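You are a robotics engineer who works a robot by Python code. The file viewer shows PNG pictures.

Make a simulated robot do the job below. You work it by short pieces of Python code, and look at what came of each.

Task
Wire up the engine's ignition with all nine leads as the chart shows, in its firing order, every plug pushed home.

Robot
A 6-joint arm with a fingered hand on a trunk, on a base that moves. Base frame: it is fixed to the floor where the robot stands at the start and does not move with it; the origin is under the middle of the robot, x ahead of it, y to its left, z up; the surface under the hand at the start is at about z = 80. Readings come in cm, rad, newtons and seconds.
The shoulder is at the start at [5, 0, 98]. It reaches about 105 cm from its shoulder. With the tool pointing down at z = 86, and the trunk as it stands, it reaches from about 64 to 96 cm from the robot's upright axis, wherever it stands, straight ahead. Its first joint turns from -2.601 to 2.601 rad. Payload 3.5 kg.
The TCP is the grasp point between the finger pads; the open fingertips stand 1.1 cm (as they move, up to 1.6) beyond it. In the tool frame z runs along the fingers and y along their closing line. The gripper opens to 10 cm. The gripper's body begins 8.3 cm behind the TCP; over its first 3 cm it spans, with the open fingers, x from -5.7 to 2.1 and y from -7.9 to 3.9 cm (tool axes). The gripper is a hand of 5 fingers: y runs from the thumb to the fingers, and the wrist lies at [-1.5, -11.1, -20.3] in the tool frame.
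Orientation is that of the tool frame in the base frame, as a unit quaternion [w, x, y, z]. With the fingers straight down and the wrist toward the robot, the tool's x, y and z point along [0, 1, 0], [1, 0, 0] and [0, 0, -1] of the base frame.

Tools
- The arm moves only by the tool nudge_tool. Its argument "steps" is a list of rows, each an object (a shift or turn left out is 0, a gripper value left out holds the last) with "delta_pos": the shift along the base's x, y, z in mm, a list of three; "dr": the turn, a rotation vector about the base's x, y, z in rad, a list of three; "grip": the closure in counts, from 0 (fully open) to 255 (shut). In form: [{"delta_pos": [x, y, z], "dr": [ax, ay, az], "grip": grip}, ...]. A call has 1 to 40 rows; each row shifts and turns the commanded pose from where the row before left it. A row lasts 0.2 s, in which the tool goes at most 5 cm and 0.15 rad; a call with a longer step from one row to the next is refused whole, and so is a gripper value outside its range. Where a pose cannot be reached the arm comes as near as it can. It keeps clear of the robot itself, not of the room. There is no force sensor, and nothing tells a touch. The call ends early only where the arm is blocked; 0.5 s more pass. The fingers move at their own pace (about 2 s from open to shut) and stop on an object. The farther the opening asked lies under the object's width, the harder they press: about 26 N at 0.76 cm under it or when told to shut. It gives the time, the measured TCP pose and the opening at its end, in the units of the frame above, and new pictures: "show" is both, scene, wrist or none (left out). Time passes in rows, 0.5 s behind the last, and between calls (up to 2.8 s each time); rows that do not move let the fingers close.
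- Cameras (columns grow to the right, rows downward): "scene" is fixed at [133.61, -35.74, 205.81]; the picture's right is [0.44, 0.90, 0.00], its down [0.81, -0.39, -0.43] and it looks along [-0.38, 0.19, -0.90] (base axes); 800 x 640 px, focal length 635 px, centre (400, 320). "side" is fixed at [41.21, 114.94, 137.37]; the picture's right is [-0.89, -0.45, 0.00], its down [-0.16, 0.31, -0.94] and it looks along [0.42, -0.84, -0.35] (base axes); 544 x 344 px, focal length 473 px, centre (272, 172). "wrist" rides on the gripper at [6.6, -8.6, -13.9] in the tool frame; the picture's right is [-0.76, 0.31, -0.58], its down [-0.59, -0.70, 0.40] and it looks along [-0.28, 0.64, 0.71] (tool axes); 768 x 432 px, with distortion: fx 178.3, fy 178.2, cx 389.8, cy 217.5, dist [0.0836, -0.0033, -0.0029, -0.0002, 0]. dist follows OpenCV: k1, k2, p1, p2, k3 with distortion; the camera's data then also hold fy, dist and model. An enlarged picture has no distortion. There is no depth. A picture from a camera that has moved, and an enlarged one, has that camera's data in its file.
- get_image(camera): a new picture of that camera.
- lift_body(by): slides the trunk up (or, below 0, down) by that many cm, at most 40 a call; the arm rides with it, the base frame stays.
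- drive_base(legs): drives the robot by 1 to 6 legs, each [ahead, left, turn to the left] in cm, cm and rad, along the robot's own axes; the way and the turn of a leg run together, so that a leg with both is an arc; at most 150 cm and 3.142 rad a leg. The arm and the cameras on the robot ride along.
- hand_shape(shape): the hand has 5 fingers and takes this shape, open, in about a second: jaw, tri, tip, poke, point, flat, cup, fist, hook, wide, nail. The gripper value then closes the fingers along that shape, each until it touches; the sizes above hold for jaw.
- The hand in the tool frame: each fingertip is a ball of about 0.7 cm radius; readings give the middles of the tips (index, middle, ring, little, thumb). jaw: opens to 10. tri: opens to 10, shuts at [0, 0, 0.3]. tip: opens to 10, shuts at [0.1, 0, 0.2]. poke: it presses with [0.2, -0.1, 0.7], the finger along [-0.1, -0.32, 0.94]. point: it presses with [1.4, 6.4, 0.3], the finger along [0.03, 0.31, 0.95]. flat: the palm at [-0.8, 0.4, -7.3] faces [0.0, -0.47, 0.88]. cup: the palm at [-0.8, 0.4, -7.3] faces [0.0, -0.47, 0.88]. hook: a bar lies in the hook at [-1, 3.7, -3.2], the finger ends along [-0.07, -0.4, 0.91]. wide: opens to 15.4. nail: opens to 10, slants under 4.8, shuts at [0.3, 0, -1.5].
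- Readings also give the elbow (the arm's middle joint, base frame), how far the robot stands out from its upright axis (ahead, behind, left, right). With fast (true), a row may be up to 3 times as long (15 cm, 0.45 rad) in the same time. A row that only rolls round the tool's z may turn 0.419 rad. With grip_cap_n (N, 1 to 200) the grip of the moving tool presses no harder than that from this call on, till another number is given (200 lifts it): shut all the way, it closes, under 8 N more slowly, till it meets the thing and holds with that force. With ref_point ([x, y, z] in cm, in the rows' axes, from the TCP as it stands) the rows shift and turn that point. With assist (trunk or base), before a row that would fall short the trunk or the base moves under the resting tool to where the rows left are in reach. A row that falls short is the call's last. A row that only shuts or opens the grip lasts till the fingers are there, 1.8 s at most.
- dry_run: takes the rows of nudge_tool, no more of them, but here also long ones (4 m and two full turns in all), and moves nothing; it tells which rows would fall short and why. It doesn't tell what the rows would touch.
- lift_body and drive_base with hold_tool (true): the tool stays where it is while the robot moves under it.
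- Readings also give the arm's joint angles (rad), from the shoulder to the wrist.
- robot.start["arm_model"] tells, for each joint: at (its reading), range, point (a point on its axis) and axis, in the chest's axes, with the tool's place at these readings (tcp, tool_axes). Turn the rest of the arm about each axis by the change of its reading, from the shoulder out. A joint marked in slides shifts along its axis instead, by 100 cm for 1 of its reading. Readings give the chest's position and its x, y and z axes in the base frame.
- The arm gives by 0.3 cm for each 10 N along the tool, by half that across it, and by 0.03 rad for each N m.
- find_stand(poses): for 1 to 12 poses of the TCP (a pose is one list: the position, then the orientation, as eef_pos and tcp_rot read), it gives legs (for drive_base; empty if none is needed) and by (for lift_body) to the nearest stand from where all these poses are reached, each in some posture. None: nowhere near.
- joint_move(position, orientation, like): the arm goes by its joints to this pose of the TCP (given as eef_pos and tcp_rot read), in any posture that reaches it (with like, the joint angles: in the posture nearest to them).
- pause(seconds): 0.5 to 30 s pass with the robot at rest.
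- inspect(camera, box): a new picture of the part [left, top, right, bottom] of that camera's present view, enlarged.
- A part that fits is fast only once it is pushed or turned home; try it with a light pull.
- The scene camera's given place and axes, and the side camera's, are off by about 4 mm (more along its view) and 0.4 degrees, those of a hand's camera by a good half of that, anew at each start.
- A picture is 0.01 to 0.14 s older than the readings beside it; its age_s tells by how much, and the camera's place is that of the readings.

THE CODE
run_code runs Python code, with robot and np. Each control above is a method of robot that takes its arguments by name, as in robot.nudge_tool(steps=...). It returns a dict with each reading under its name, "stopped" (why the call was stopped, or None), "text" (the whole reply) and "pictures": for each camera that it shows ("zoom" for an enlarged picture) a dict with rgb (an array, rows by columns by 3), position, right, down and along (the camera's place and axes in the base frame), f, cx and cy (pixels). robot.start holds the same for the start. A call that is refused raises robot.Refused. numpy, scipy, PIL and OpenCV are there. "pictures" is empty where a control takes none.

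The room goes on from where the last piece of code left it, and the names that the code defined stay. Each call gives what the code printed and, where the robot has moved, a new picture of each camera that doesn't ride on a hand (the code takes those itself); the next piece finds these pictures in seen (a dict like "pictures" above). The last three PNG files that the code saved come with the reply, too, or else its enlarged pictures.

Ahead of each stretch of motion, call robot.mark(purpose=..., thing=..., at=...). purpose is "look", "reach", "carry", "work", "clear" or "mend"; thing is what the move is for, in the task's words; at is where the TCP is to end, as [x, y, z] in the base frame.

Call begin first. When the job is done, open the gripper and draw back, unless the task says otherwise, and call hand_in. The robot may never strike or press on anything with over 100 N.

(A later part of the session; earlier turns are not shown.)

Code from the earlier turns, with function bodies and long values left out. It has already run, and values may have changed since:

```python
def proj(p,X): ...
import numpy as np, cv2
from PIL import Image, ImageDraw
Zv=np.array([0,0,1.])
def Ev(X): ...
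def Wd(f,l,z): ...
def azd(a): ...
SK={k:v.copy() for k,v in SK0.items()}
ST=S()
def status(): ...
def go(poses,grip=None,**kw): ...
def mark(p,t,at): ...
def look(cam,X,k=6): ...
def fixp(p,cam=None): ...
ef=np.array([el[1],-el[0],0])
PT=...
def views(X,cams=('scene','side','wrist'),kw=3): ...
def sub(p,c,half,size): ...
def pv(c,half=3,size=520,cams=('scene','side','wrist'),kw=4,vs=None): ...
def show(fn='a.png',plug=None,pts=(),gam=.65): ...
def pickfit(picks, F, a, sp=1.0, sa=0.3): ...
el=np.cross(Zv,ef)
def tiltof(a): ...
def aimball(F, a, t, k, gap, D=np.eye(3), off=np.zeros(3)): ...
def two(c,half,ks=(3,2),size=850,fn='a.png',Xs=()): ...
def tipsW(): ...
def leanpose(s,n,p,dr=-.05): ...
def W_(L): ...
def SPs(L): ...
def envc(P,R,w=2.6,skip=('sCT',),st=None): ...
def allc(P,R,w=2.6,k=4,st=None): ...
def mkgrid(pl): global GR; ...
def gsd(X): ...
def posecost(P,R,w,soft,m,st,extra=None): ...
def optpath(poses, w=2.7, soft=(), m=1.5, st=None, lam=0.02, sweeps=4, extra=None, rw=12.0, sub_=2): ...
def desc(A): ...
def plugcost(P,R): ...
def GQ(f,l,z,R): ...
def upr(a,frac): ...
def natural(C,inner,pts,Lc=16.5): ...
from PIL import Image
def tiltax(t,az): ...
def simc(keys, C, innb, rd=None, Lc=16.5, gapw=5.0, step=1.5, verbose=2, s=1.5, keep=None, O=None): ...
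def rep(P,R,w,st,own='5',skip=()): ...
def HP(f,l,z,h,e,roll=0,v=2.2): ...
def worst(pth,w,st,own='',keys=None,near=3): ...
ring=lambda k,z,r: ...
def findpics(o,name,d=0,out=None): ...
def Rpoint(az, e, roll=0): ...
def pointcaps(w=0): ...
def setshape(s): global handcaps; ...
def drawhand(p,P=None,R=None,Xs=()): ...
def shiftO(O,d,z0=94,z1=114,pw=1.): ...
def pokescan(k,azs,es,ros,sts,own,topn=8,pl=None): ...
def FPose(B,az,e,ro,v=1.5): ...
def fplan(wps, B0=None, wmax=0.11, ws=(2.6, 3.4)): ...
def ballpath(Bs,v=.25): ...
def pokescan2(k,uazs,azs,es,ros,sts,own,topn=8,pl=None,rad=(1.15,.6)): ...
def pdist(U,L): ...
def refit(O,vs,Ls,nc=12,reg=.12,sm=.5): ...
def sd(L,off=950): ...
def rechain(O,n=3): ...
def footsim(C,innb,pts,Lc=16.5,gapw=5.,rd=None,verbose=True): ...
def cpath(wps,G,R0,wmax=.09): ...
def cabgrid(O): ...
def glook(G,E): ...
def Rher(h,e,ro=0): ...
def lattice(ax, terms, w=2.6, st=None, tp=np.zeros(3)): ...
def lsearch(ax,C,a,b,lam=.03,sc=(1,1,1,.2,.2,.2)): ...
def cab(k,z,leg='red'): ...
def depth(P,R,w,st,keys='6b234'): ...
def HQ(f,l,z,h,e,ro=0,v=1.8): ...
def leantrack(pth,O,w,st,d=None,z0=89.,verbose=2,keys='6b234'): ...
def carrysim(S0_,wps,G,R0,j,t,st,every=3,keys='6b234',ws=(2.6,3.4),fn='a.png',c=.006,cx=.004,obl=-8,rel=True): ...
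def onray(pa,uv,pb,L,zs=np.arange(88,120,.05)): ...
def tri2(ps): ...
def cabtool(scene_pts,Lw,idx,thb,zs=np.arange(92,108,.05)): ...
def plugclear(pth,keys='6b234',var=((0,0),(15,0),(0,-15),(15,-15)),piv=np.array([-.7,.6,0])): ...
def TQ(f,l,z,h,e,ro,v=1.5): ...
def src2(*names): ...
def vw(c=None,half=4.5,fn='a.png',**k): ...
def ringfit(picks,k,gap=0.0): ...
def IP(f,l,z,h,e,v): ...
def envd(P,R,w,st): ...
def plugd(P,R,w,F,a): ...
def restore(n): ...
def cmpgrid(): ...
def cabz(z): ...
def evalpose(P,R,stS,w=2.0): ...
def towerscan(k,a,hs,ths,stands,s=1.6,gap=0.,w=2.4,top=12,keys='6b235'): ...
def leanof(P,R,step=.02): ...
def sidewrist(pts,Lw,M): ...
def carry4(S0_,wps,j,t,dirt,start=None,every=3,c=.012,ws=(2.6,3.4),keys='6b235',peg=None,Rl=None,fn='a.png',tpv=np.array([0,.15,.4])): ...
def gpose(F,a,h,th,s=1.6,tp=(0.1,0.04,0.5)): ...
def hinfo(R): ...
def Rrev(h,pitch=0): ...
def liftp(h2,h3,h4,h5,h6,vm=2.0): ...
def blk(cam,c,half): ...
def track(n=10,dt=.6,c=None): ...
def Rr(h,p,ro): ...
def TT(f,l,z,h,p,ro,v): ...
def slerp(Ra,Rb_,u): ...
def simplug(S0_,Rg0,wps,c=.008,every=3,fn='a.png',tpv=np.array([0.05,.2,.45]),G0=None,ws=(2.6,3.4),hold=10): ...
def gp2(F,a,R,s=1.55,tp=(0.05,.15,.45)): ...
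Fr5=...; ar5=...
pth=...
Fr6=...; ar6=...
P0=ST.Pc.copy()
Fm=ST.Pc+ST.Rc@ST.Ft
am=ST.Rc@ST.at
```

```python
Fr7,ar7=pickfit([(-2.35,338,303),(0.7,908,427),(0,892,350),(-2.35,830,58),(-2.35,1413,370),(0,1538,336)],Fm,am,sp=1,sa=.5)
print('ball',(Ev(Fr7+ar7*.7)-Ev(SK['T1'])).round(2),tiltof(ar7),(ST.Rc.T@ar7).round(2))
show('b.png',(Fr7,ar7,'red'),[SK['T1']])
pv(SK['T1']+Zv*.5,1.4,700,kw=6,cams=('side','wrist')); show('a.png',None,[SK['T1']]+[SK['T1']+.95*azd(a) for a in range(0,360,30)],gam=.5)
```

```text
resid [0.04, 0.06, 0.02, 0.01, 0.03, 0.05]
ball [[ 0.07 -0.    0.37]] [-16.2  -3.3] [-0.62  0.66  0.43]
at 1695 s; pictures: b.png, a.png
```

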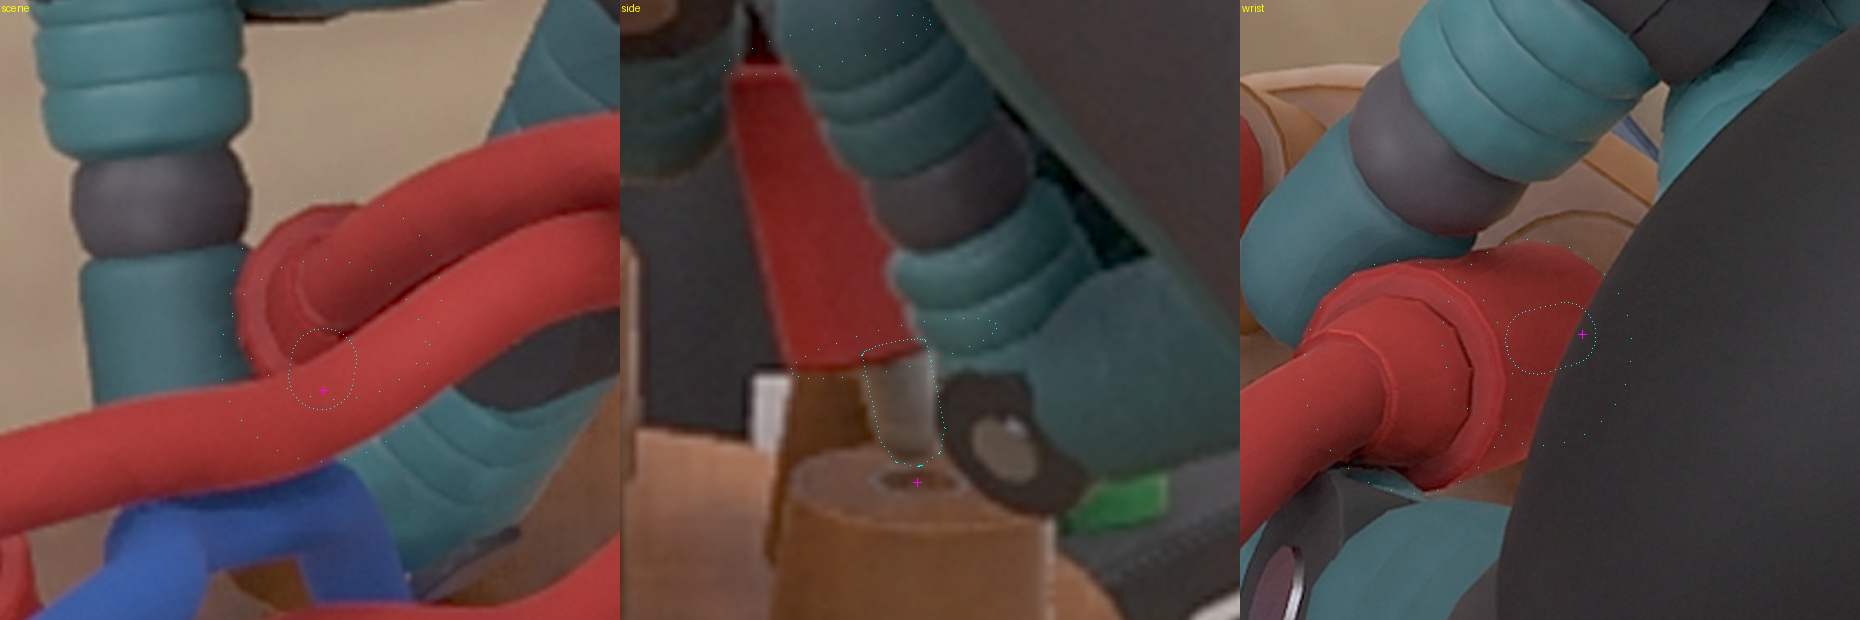

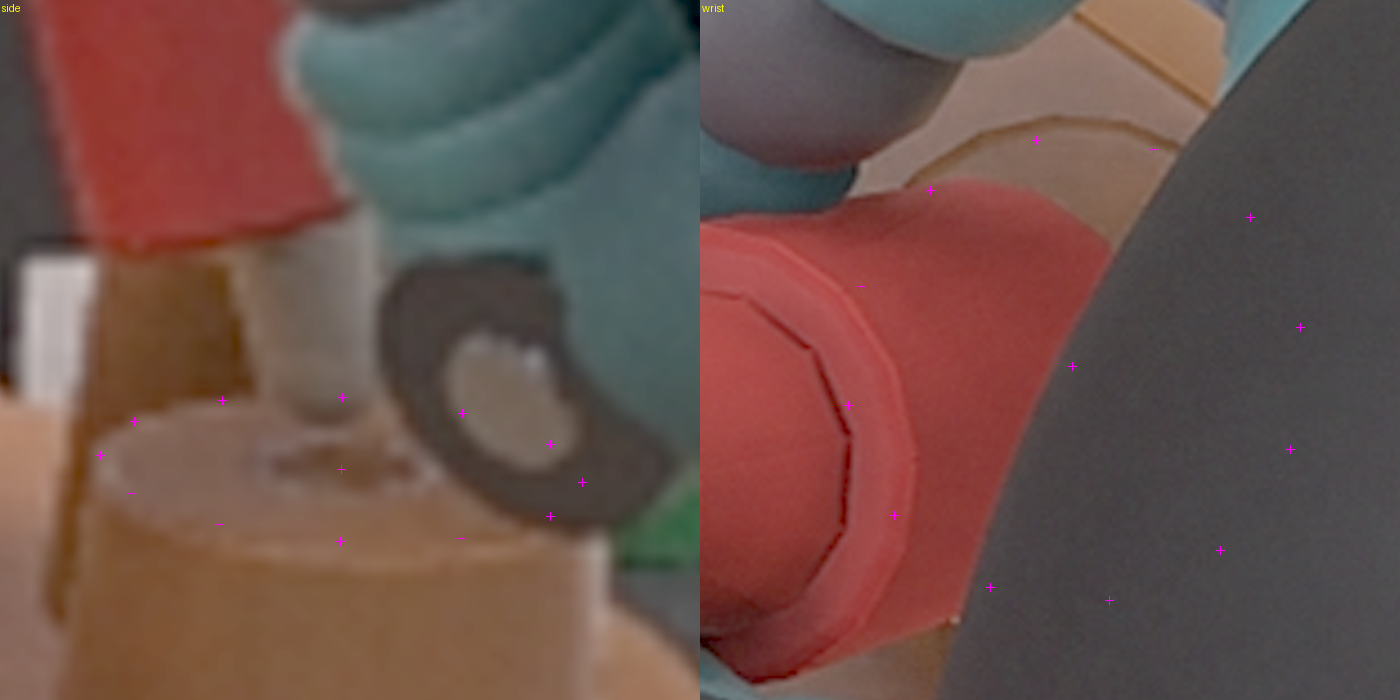

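```python
ST.Ft=ST.Rc.T@(Fr7-ST.Pc); ST.at=ST.Rc.T@ar7; P0=ST.Pc.copy()
go([(P0-Zv*.16-ef*.02,ST.Rc),(P0-Zv*.33-ef*.04,ST.Rc)])
Fm=ST.Pc+ST.Rc@ST.Ft; am=ST.Rc@ST.at
pv(SK['T1']+Zv*1.4,2.4,620,kw=6); show('b.png',(Fm,am,'red'),[SK['T1']])
```

```text
t 1696.1 P [ 79.96 -21.18  95.19] E [-19.361  -0.277  95.19 ] err [ 0.002 -0.052 -0.008] rerr [ 0.005 -0.005  0.001] w 0.8 stopped None
   q [ 0.819  1.428  0.     0.157 -0.538 -0.955  2.482] stand [-82.821  49.318 120.99 ] -0.029 idx [0.15 0.93 0.16] thb [-0.13 -1.01  0.35]
at 1696 s; pictures: scene, side, b.png
```

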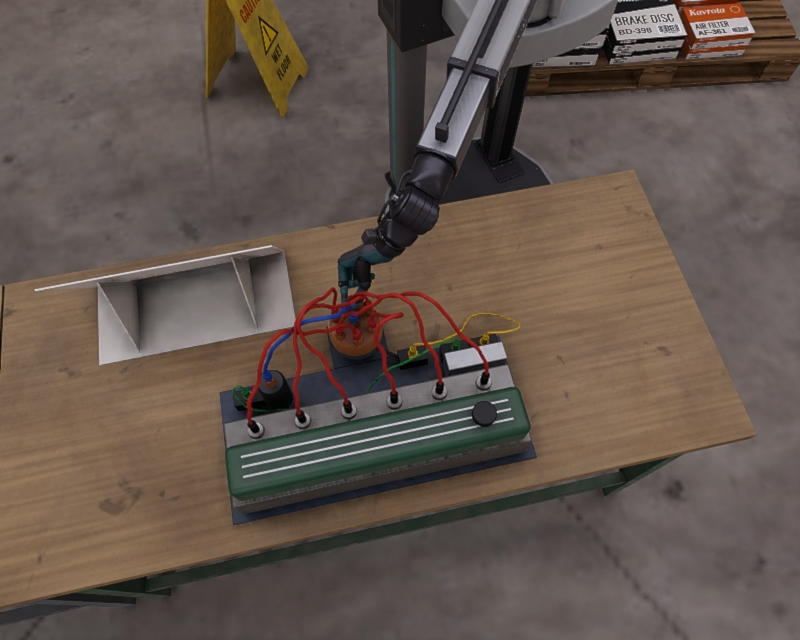

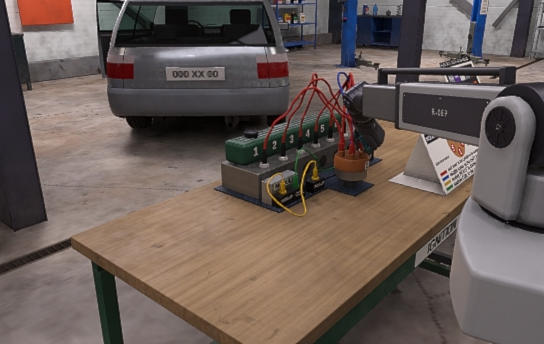

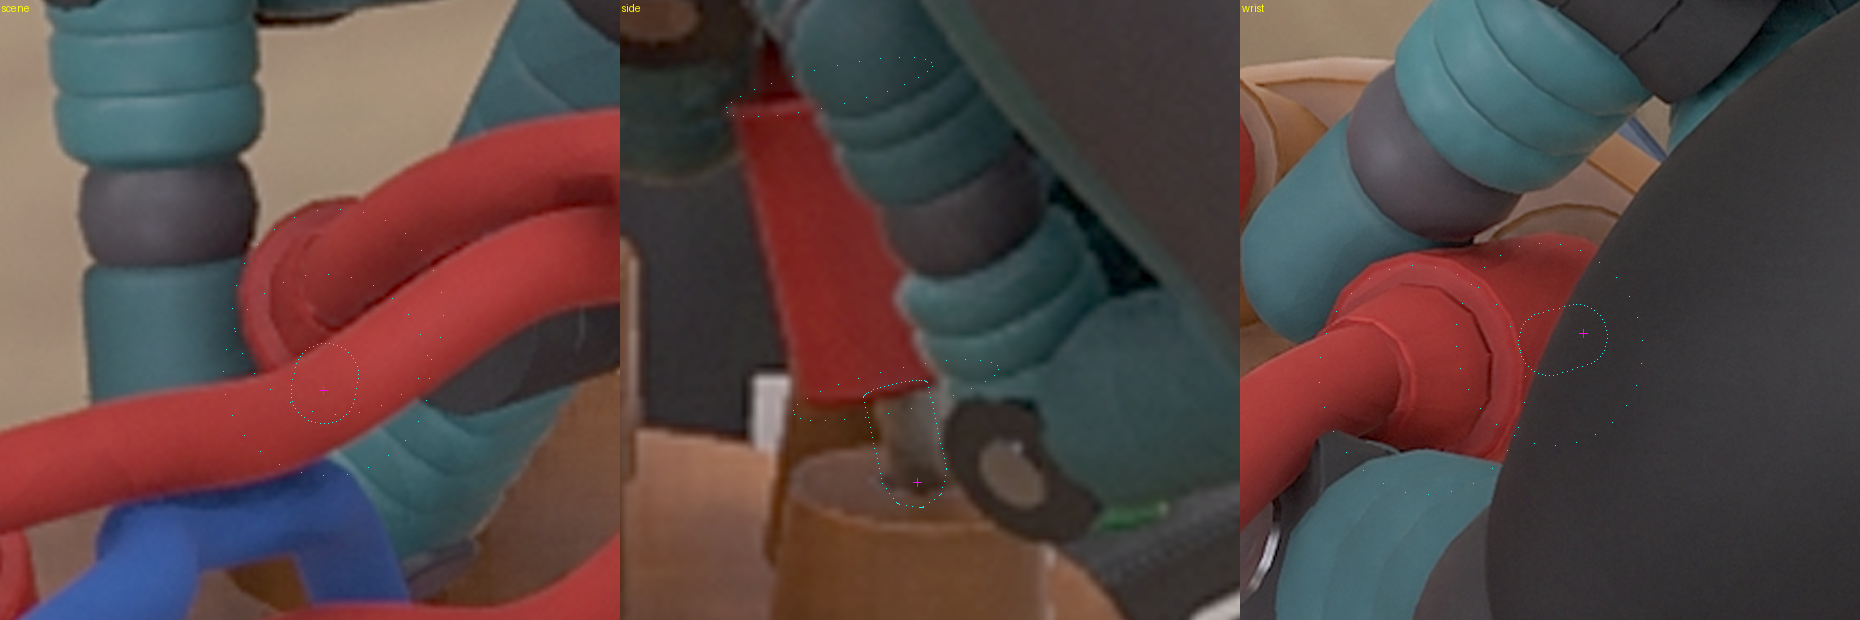

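```python
P0=ST.Pc.copy(); d=-ef*.68-el*.17
go([(P0+d*.15-Zv*.08,ST.Rc),(P0+d*.45-Zv*.12,ST.Rc),(P0+d*.75-Zv*.16,ST.Rc),(P0+d-Zv*.24,ST.Rc)])
pv(SK['T1']+Zv*1.4,2.4,620,kw=6); show('b.png',(SK['T1']+Zv*.6,-Zv,'red'),[SK['T1']])
```

```text
t 1697.4 P [ 79.58 -21.24  95.2 ] E [-19.716  -0.424  95.2  ] err [ 0.323 -0.106  0.242] rerr [ 0.004 -0.007  0.004] w 0.01 stopped None
   q [ 0.826  1.426  0.     0.154 -0.536 -0.948  2.475] stand [-82.777  49.308 120.99 ] -0.029 idx [0.31 0.57 0.2 ] thb [ 0.18 -1.01  0.34]
at 1697 s; pictures: scene, side, b.png
```

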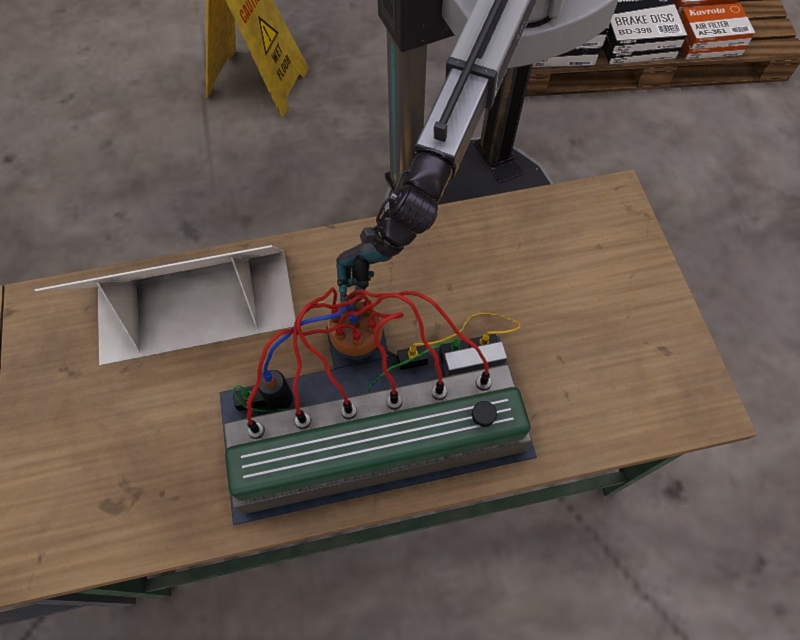

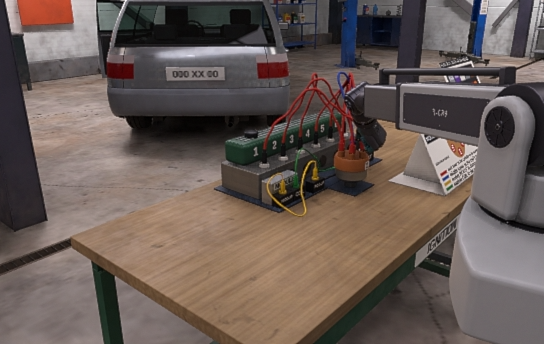

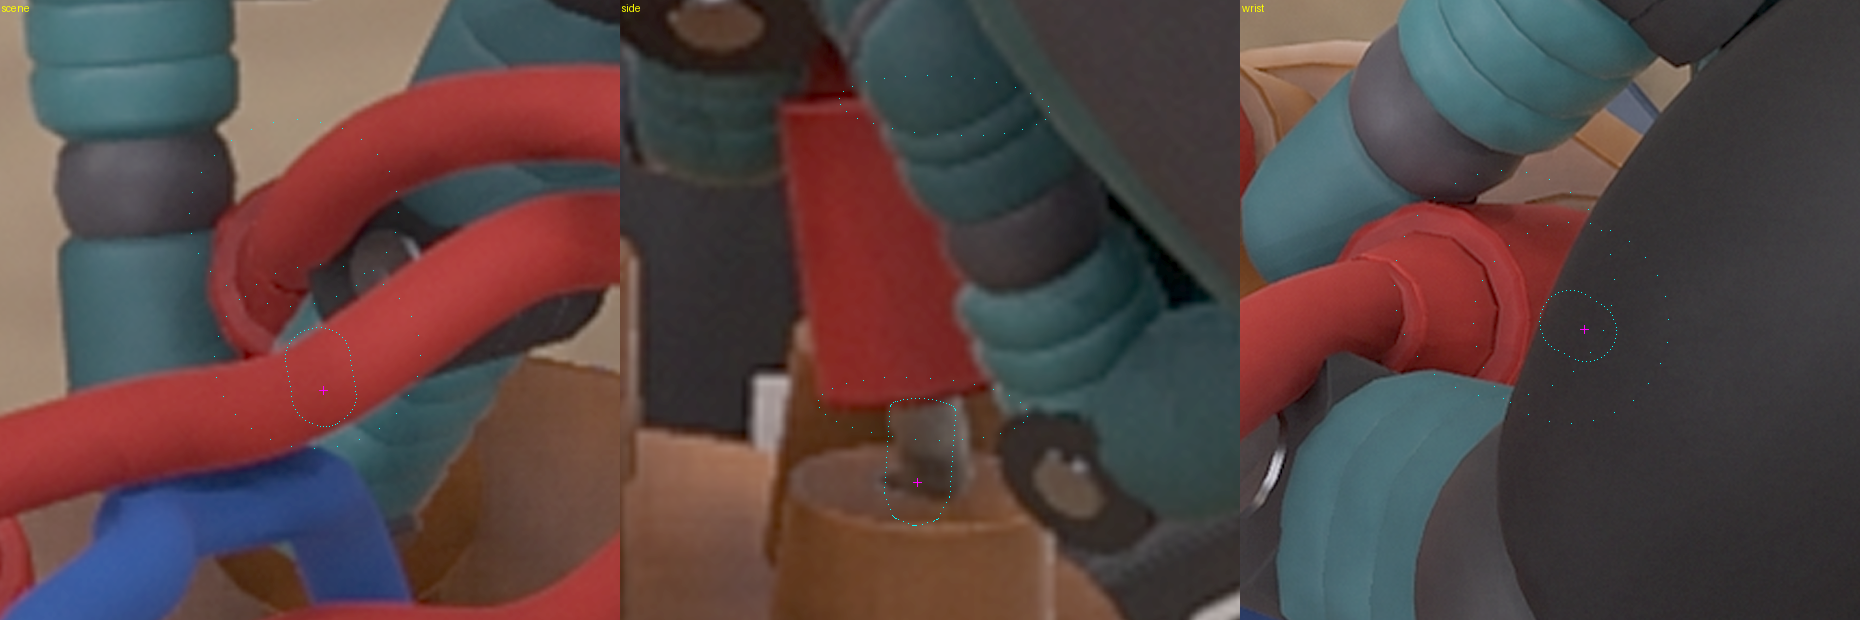

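```python
Fr8,ar8=pickfit([(-2.35,312,268),(0.7,936,468),(0,922,392),(-2.35,884,92),(-2.35,1440,296)],Fm,am,sp=.5,sa=.3)
print('ball',(Ev(Fr8+ar8*.7)-Ev(SK['T1'])).round(2),tiltof(ar8),(ST.Rc.T@ar8).round(2))
for nm,T in zip(('idx','thb'),[ST.P+ST.R@ST.tips[0],ST.P+ST.R@ST.tips[4]]):
    s=(Fr8-T)@ar8; r_=T-(Fr8-ar8*s); print(nm,'s %.2f r %.2f az %.0f'%(s,np.linalg.norm(r_),np.degrees(np.arctan2(r_@el,r_@ef))))
pv(SK['T1']+Zv*.4,1.3,700,kw=6,cams=('side',)); show('a.png',None,[],gam=.5)
pv(SK['T1']+Zv*2.6,4.2,620,kw=4); show('b.png',(Fr8,ar8,'red'),[SK['T1']]+tipsW())
```

```text
resid [0.11, 0.04, 0.05, 0.07, 0.17]
ball [[-0.07 -0.12  0.05]] [-10.5  -1.1] [-0.64  0.58  0.5 ]
idx s 1.87 r 1.10 az -65
thb s 2.64 r 1.50 az -2
at 1697 s; pictures: a.png, b.png
```

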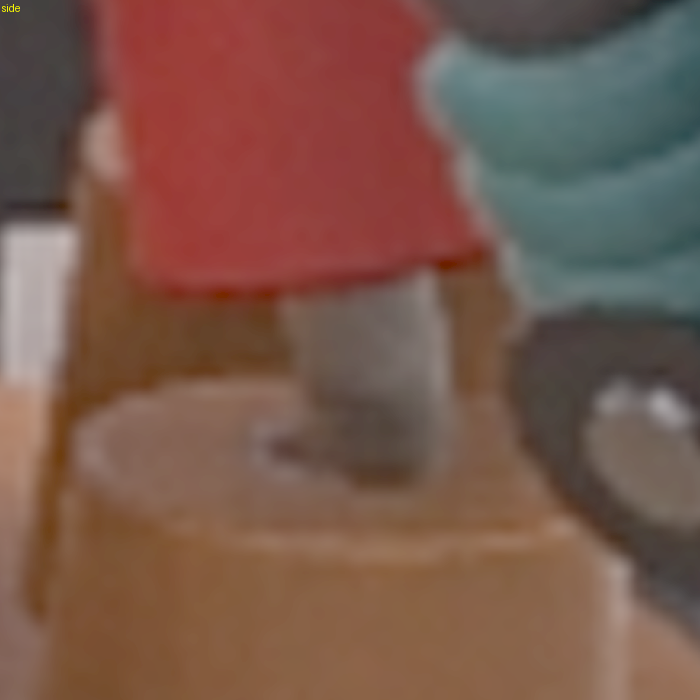

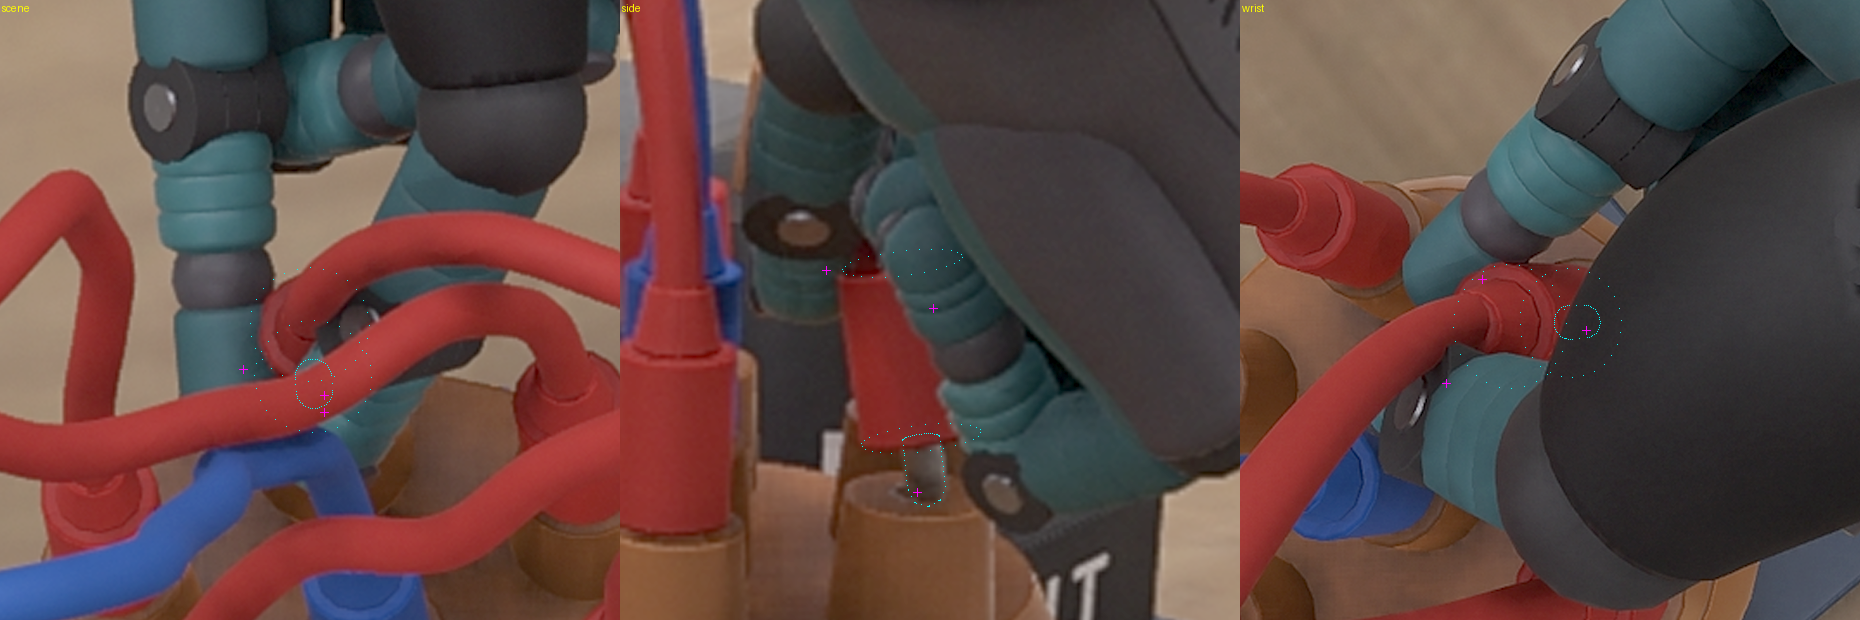

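```python
P0=ST.Pc.copy(); d=-ef*.42
go([(P0+d*.5-Zv*.03,ST.Rc),(P0+d-Zv*.08,ST.Rc)])
pv(SK['T1']+Zv*1.4,2.4,620,kw=6); show('b.png',(SK['T1']+Zv*.6,-Zv,'red'),[SK['T1']])
```

```text
t 1698.1 P [ 79.04 -21.28  95.11] E [-20.232  -0.59   95.11 ] err [ 0.191 -0.245  0.232] rerr [ 0.002 -0.006  0.005] w 0.01 stopped None
   q [ 0.831  1.426  0.     0.15  -0.534 -0.942  2.471] stand [-82.797  49.303 120.99 ] -0.029 idx [0.25 0.49 0.13] thb [ 0.07 -1.08  0.35]
at 1698 s; pictures: scene, side, b.png
```

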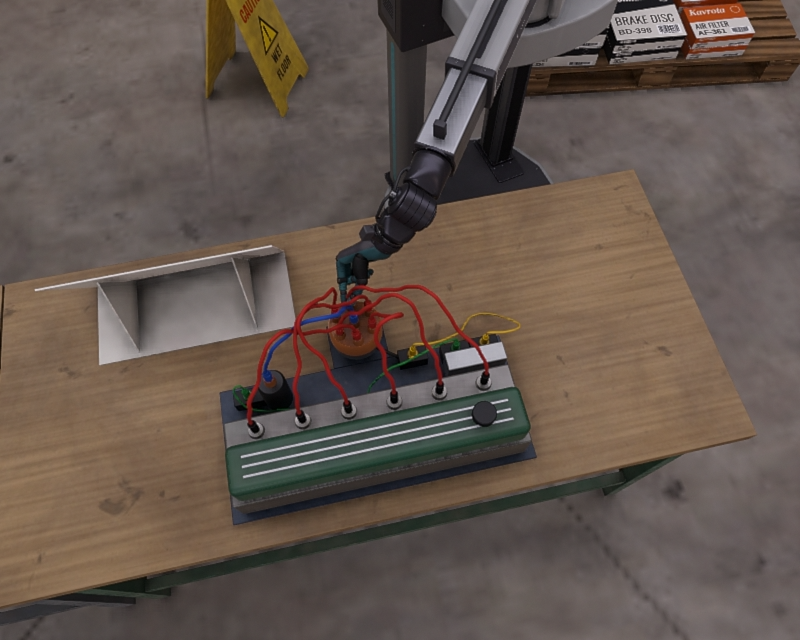

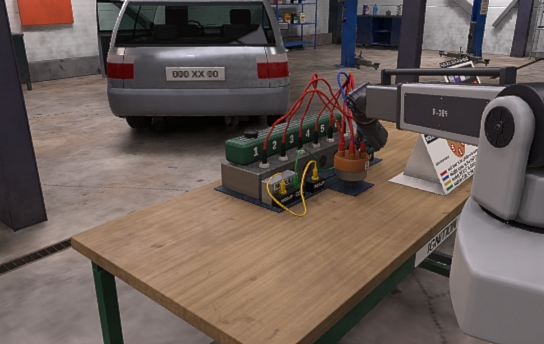

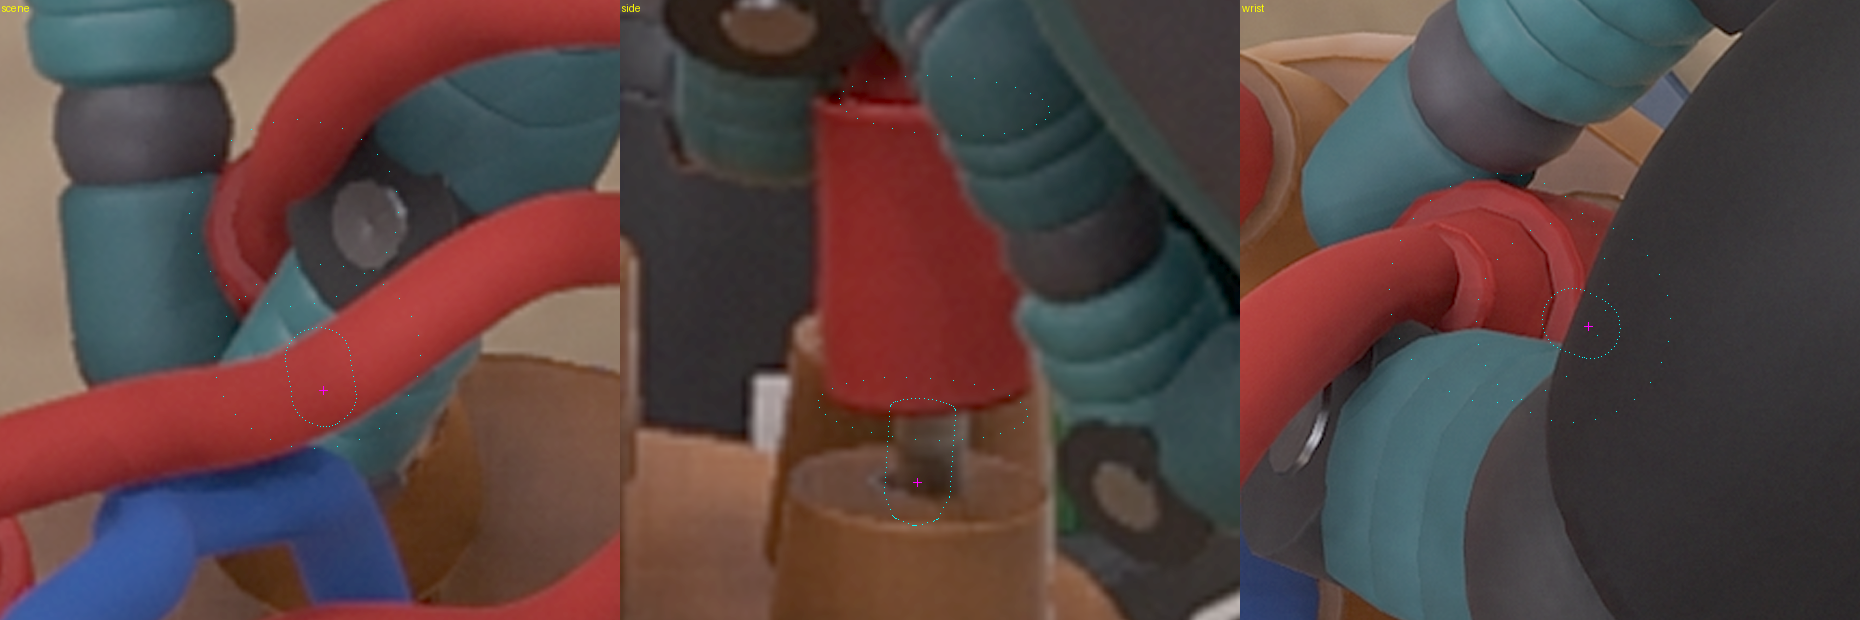

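```python
status()
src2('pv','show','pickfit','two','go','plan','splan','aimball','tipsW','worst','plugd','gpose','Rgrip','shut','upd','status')
```

```text
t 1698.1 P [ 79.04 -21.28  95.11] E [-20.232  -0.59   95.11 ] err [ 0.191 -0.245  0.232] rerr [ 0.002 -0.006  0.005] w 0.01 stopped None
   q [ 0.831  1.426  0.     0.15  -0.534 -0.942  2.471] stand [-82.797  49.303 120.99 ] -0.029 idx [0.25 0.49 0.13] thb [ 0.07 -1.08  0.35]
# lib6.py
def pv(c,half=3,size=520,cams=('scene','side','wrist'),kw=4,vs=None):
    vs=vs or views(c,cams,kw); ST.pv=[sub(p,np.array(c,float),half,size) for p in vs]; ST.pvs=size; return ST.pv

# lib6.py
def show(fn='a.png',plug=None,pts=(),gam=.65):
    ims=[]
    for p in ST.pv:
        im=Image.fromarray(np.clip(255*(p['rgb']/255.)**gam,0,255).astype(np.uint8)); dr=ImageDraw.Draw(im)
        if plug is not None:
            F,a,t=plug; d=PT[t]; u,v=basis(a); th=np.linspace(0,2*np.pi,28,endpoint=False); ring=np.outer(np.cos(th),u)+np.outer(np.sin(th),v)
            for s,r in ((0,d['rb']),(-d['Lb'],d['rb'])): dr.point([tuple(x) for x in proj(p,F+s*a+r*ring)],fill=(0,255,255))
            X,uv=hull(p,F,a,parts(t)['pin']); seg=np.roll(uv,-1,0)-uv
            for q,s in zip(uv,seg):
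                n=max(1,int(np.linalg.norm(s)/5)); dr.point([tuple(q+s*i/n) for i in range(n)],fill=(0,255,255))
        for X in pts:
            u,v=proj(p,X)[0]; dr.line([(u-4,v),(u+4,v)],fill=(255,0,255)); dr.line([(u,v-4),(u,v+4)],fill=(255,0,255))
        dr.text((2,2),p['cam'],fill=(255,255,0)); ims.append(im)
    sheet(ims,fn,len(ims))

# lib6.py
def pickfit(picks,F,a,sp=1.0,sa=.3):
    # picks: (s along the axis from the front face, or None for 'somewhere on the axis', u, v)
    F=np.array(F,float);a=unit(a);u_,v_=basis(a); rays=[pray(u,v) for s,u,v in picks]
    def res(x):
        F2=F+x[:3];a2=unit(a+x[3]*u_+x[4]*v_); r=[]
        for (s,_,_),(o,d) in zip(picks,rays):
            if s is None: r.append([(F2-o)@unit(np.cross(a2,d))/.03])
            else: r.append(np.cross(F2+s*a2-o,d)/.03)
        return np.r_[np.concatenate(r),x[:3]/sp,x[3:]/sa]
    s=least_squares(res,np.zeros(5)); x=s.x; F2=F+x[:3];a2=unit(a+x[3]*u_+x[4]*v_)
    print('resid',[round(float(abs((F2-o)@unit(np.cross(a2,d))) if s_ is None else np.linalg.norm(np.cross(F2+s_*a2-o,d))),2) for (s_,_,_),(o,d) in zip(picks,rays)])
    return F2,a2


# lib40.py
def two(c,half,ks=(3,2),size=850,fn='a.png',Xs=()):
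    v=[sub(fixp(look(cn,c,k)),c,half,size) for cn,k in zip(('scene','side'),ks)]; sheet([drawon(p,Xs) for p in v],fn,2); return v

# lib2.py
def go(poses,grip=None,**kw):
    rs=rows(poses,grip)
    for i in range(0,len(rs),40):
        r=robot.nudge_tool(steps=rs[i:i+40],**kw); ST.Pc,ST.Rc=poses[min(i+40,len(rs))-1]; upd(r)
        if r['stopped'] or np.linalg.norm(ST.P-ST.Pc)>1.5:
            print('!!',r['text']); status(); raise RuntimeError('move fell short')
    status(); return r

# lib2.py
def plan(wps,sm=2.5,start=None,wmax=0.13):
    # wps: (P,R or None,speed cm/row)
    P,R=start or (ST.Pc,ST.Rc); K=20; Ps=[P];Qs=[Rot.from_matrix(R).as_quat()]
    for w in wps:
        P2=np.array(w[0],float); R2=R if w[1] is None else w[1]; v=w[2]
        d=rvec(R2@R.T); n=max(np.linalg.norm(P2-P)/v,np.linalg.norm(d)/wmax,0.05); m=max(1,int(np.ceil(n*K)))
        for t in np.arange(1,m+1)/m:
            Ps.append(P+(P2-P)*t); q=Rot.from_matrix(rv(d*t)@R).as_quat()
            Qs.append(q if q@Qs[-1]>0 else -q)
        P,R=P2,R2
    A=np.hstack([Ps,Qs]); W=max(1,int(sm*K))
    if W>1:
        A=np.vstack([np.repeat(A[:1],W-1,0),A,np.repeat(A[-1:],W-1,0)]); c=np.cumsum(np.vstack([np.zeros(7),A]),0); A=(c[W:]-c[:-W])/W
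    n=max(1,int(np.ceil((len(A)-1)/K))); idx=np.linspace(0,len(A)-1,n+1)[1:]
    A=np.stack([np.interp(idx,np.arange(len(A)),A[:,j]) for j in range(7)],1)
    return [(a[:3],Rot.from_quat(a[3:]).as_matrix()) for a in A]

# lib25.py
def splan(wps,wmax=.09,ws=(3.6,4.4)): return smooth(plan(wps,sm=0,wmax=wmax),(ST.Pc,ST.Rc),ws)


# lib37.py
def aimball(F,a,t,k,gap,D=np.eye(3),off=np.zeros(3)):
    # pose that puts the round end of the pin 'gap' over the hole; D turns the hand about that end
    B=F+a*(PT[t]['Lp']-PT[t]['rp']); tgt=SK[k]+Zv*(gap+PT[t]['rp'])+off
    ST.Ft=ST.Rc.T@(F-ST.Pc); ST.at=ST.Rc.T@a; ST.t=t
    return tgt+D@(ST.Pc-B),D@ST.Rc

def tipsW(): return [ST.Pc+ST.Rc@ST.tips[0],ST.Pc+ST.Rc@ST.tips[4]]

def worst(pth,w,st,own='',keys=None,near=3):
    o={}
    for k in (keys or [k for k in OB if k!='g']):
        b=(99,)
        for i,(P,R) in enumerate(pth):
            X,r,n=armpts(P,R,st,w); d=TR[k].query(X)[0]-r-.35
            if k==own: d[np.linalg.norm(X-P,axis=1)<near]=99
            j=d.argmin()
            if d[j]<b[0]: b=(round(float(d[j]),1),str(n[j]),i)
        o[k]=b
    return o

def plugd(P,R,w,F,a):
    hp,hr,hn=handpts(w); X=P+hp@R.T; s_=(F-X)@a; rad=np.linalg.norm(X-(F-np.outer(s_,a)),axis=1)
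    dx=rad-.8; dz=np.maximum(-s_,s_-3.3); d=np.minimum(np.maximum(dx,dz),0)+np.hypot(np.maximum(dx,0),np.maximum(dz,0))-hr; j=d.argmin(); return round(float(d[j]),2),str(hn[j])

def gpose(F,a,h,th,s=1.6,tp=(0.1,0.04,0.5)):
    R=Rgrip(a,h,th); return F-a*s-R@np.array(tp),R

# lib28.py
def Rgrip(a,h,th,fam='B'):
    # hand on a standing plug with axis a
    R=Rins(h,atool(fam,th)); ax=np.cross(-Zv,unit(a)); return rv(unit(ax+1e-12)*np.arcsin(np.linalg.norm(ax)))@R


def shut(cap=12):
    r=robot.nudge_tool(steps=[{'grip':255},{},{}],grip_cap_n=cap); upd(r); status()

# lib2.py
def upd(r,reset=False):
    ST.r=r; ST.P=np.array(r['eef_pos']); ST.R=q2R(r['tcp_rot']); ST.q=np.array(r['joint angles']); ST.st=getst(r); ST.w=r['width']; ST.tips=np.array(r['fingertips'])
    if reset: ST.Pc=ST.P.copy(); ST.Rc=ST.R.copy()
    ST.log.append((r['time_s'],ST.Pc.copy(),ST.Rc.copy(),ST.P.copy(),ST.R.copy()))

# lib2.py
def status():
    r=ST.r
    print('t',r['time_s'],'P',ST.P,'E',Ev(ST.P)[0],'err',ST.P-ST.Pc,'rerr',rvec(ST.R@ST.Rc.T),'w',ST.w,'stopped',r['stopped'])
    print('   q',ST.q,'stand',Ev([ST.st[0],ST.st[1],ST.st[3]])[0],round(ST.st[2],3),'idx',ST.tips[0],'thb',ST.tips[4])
at 1698 s; pictures: none, as the robot has not moved
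```

```python
pv(SK['T1']+Zv*1.4,2.4,620,kw=6)
show('a.png',pts=[SK['T1']])
v=two(SK['T1']+Zv*4,9,(4,3),850,'b.png')
print(PT['red'])
print(hinfo(ST.Rc))
for n in ('F1','a1','Fp','ap'):
    print(n, globals().get(n))
```

```text
{'rb': 0.8, 'Lb': 2.45, 'rp': 0.25, 'Lp': 0.95, 'rr': 0.6, 'rc': 0.35}
z(az  -26 el  39) y(az -140 el  27)
F1 [78.587  1.521 80.814]
a1 [0.68  0.731 0.058]
Fp [ 80.999 -17.477  94.402]
ap [-0.064  0.019 -0.998]
at 1698 s; pictures: a.png, b.png
```

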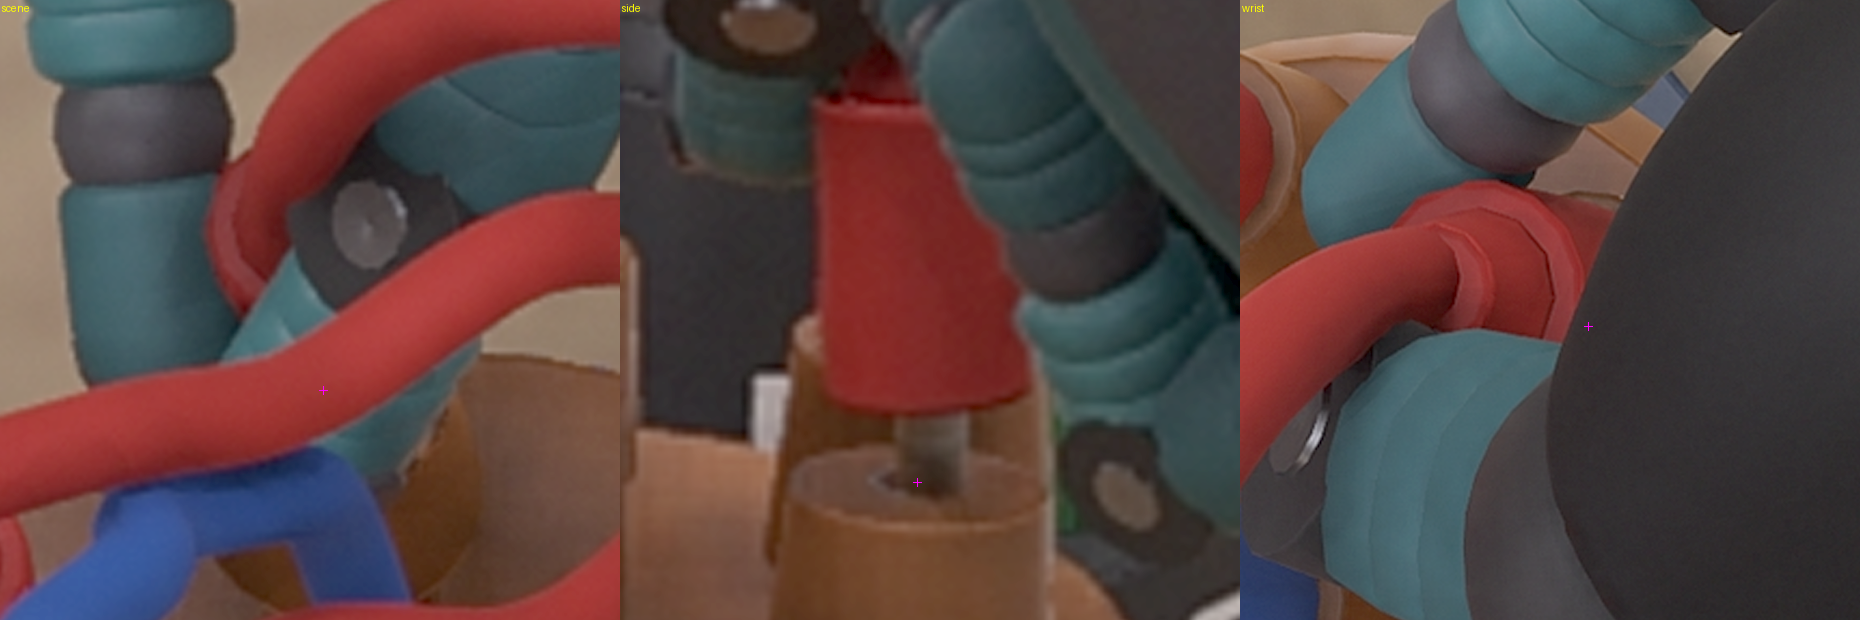

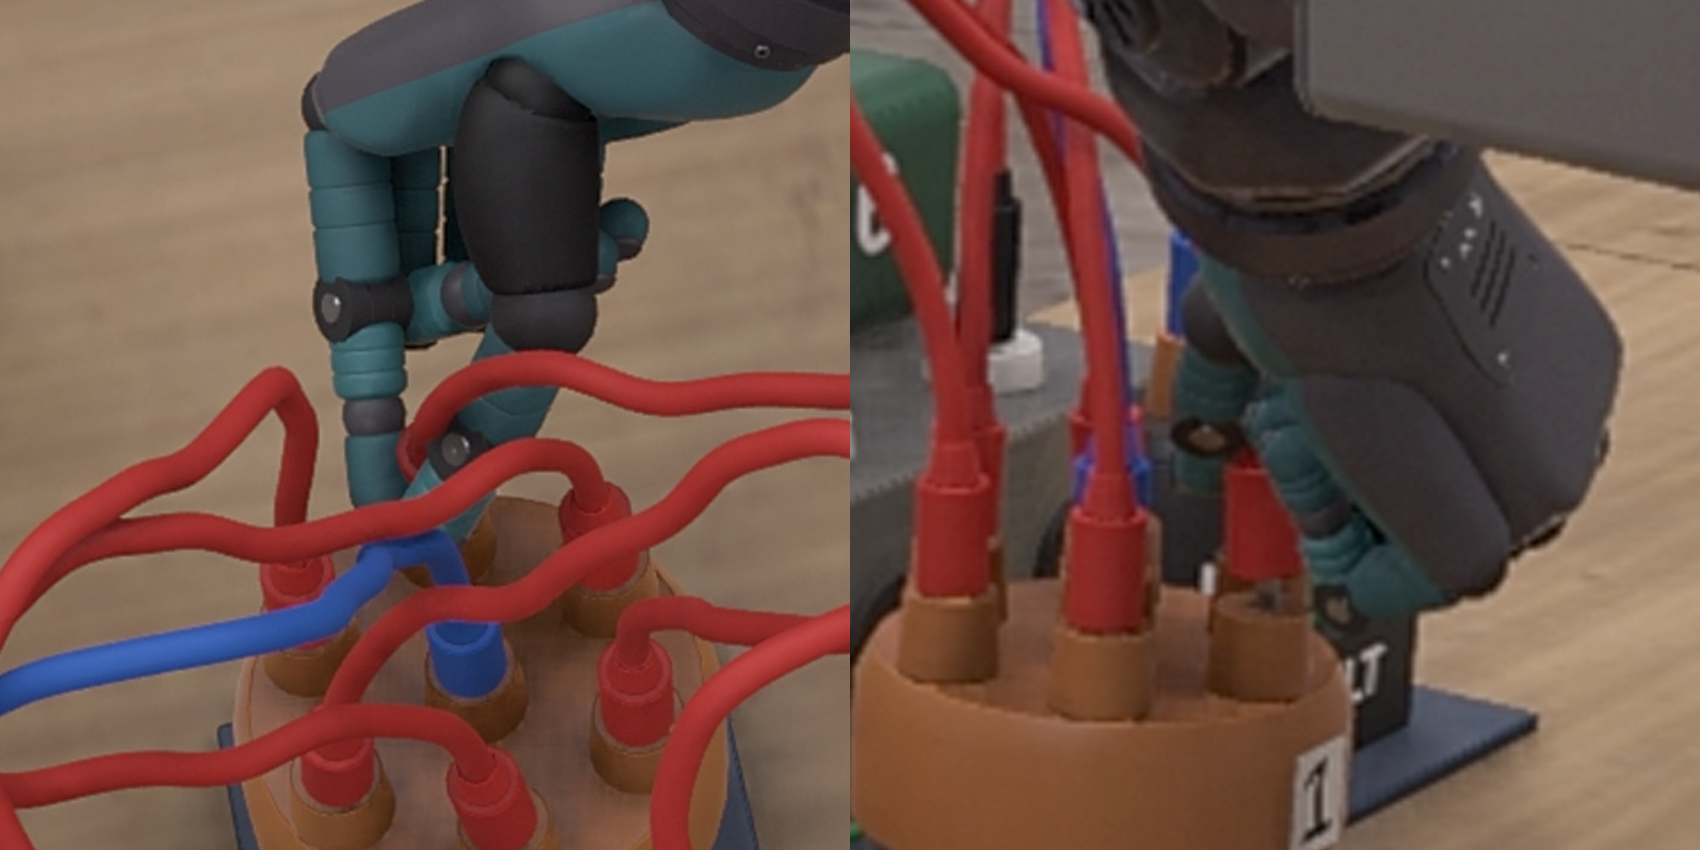

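```python
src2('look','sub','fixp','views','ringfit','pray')
c=SK['T1']+Zv*0.4
ps=[sub(fixp(look('side',c,6)),c,1.3,900) for i in range(4)]
p=dict(ps[0]); p['rgb']=np.mean([x['rgb'].astype(float) for x in ps],0).astype(np.uint8)
im=Image.fromarray(np.clip(255*(p['rgb']/255.)**.6,0,255).astype(np.uint8)); dr=ImageDraw.Draw(im)
th=np.linspace(0,2*np.pi,60,endpoint=False); rg=np.c_[np.cos(th),np.sin(th),0*th]
for r in (.27,1.0): dr.point([tuple(x) for x in proj(p,SK['T1']+r*rg)],fill=(0,255,255))
for z in np.arange(0,1.01,.1):
    u,v=proj(p,SK['T1']+Zv*z)[0]; dr.line([(u-5,v),(u+5,v)],fill=(255,255,0))
im.save('a.png')
```

```text
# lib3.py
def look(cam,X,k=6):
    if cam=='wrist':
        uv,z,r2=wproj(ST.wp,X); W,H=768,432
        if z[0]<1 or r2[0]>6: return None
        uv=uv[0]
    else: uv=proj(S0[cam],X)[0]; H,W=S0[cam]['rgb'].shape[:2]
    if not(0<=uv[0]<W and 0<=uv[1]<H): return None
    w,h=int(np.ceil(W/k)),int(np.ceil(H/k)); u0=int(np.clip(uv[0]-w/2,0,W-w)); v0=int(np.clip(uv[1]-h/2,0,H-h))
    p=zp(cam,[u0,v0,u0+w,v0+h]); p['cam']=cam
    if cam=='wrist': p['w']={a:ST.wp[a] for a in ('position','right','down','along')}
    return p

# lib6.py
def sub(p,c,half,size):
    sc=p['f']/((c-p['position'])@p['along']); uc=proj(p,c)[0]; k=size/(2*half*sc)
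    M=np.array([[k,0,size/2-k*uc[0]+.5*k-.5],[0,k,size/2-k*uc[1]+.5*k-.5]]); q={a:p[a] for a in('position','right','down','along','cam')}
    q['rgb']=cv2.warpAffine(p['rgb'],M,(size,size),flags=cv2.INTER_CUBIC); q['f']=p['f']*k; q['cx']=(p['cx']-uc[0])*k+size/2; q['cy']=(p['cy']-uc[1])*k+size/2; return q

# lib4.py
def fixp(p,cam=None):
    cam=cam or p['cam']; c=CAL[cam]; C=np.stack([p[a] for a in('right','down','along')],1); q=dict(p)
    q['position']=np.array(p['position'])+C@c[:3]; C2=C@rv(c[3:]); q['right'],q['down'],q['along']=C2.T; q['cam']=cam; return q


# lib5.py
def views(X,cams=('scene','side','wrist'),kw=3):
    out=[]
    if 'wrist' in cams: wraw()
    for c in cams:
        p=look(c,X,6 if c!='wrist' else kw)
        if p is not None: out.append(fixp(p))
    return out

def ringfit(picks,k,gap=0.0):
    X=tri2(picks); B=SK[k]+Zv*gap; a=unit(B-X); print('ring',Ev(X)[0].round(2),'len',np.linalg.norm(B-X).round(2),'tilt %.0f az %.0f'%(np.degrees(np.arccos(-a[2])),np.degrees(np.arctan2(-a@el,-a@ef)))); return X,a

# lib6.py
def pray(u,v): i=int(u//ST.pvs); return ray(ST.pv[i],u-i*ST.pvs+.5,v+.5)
at 1698 s; pictures: a.png
```

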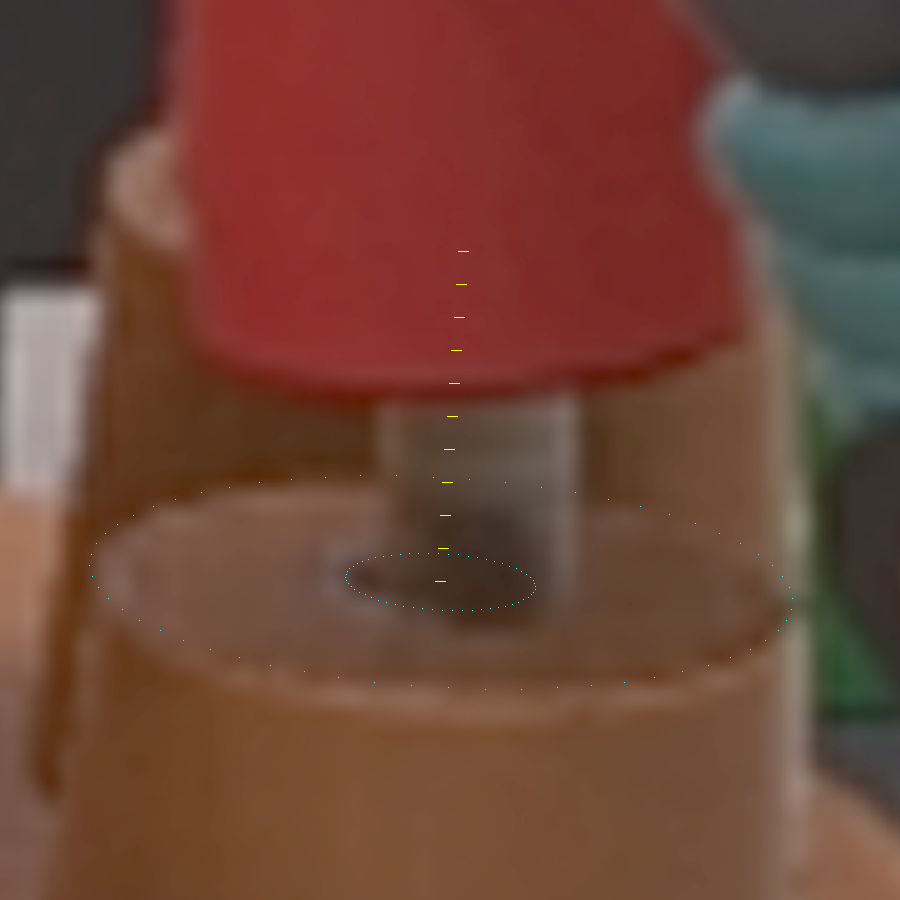

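```python
c=SK['T1']+Zv*2.0
vs=views(c,kw=5)
pv(c,2.2,800,vs=vs)
Fh=SK['T1']+Zv*0.8+Wd(-.1,0,0)-Wd(0,0,0)
show('a.png',pts=[SK['T1'],SK['T1']+Zv*3.15])
print([ (p['cam'],Ev(p['position'])[0].round(1)) for p in ST.pv])
```

```text
[('scene', array([ 36.5,  -2.1, 205.4])), ('side', array([-88.9, 122.5, 137. ])), ('wrist', array([-22.9,   4. , 111.9]))]
at 1698 s; pictures: none, as the robot has not moved
```

View a.png

```text
The path a.png is not an absolute path, it should start with `/`. Maybe you meant /a.png?
```

```python
import os
print(os.getcwd())
show('c.png',pts=[SK['T1'],SK['T1']+Zv*3.15])
```

```text
/workdir/runs/start0
at 1698 s; pictures: none, as the robot has not moved
```

```python
pv(c,2.2,660,vs=vs)
show('a.png',pts=[SK['T1'],SK['T1']+Zv*3.15])
```

```text
at 1698 s; pictures: a.png
```

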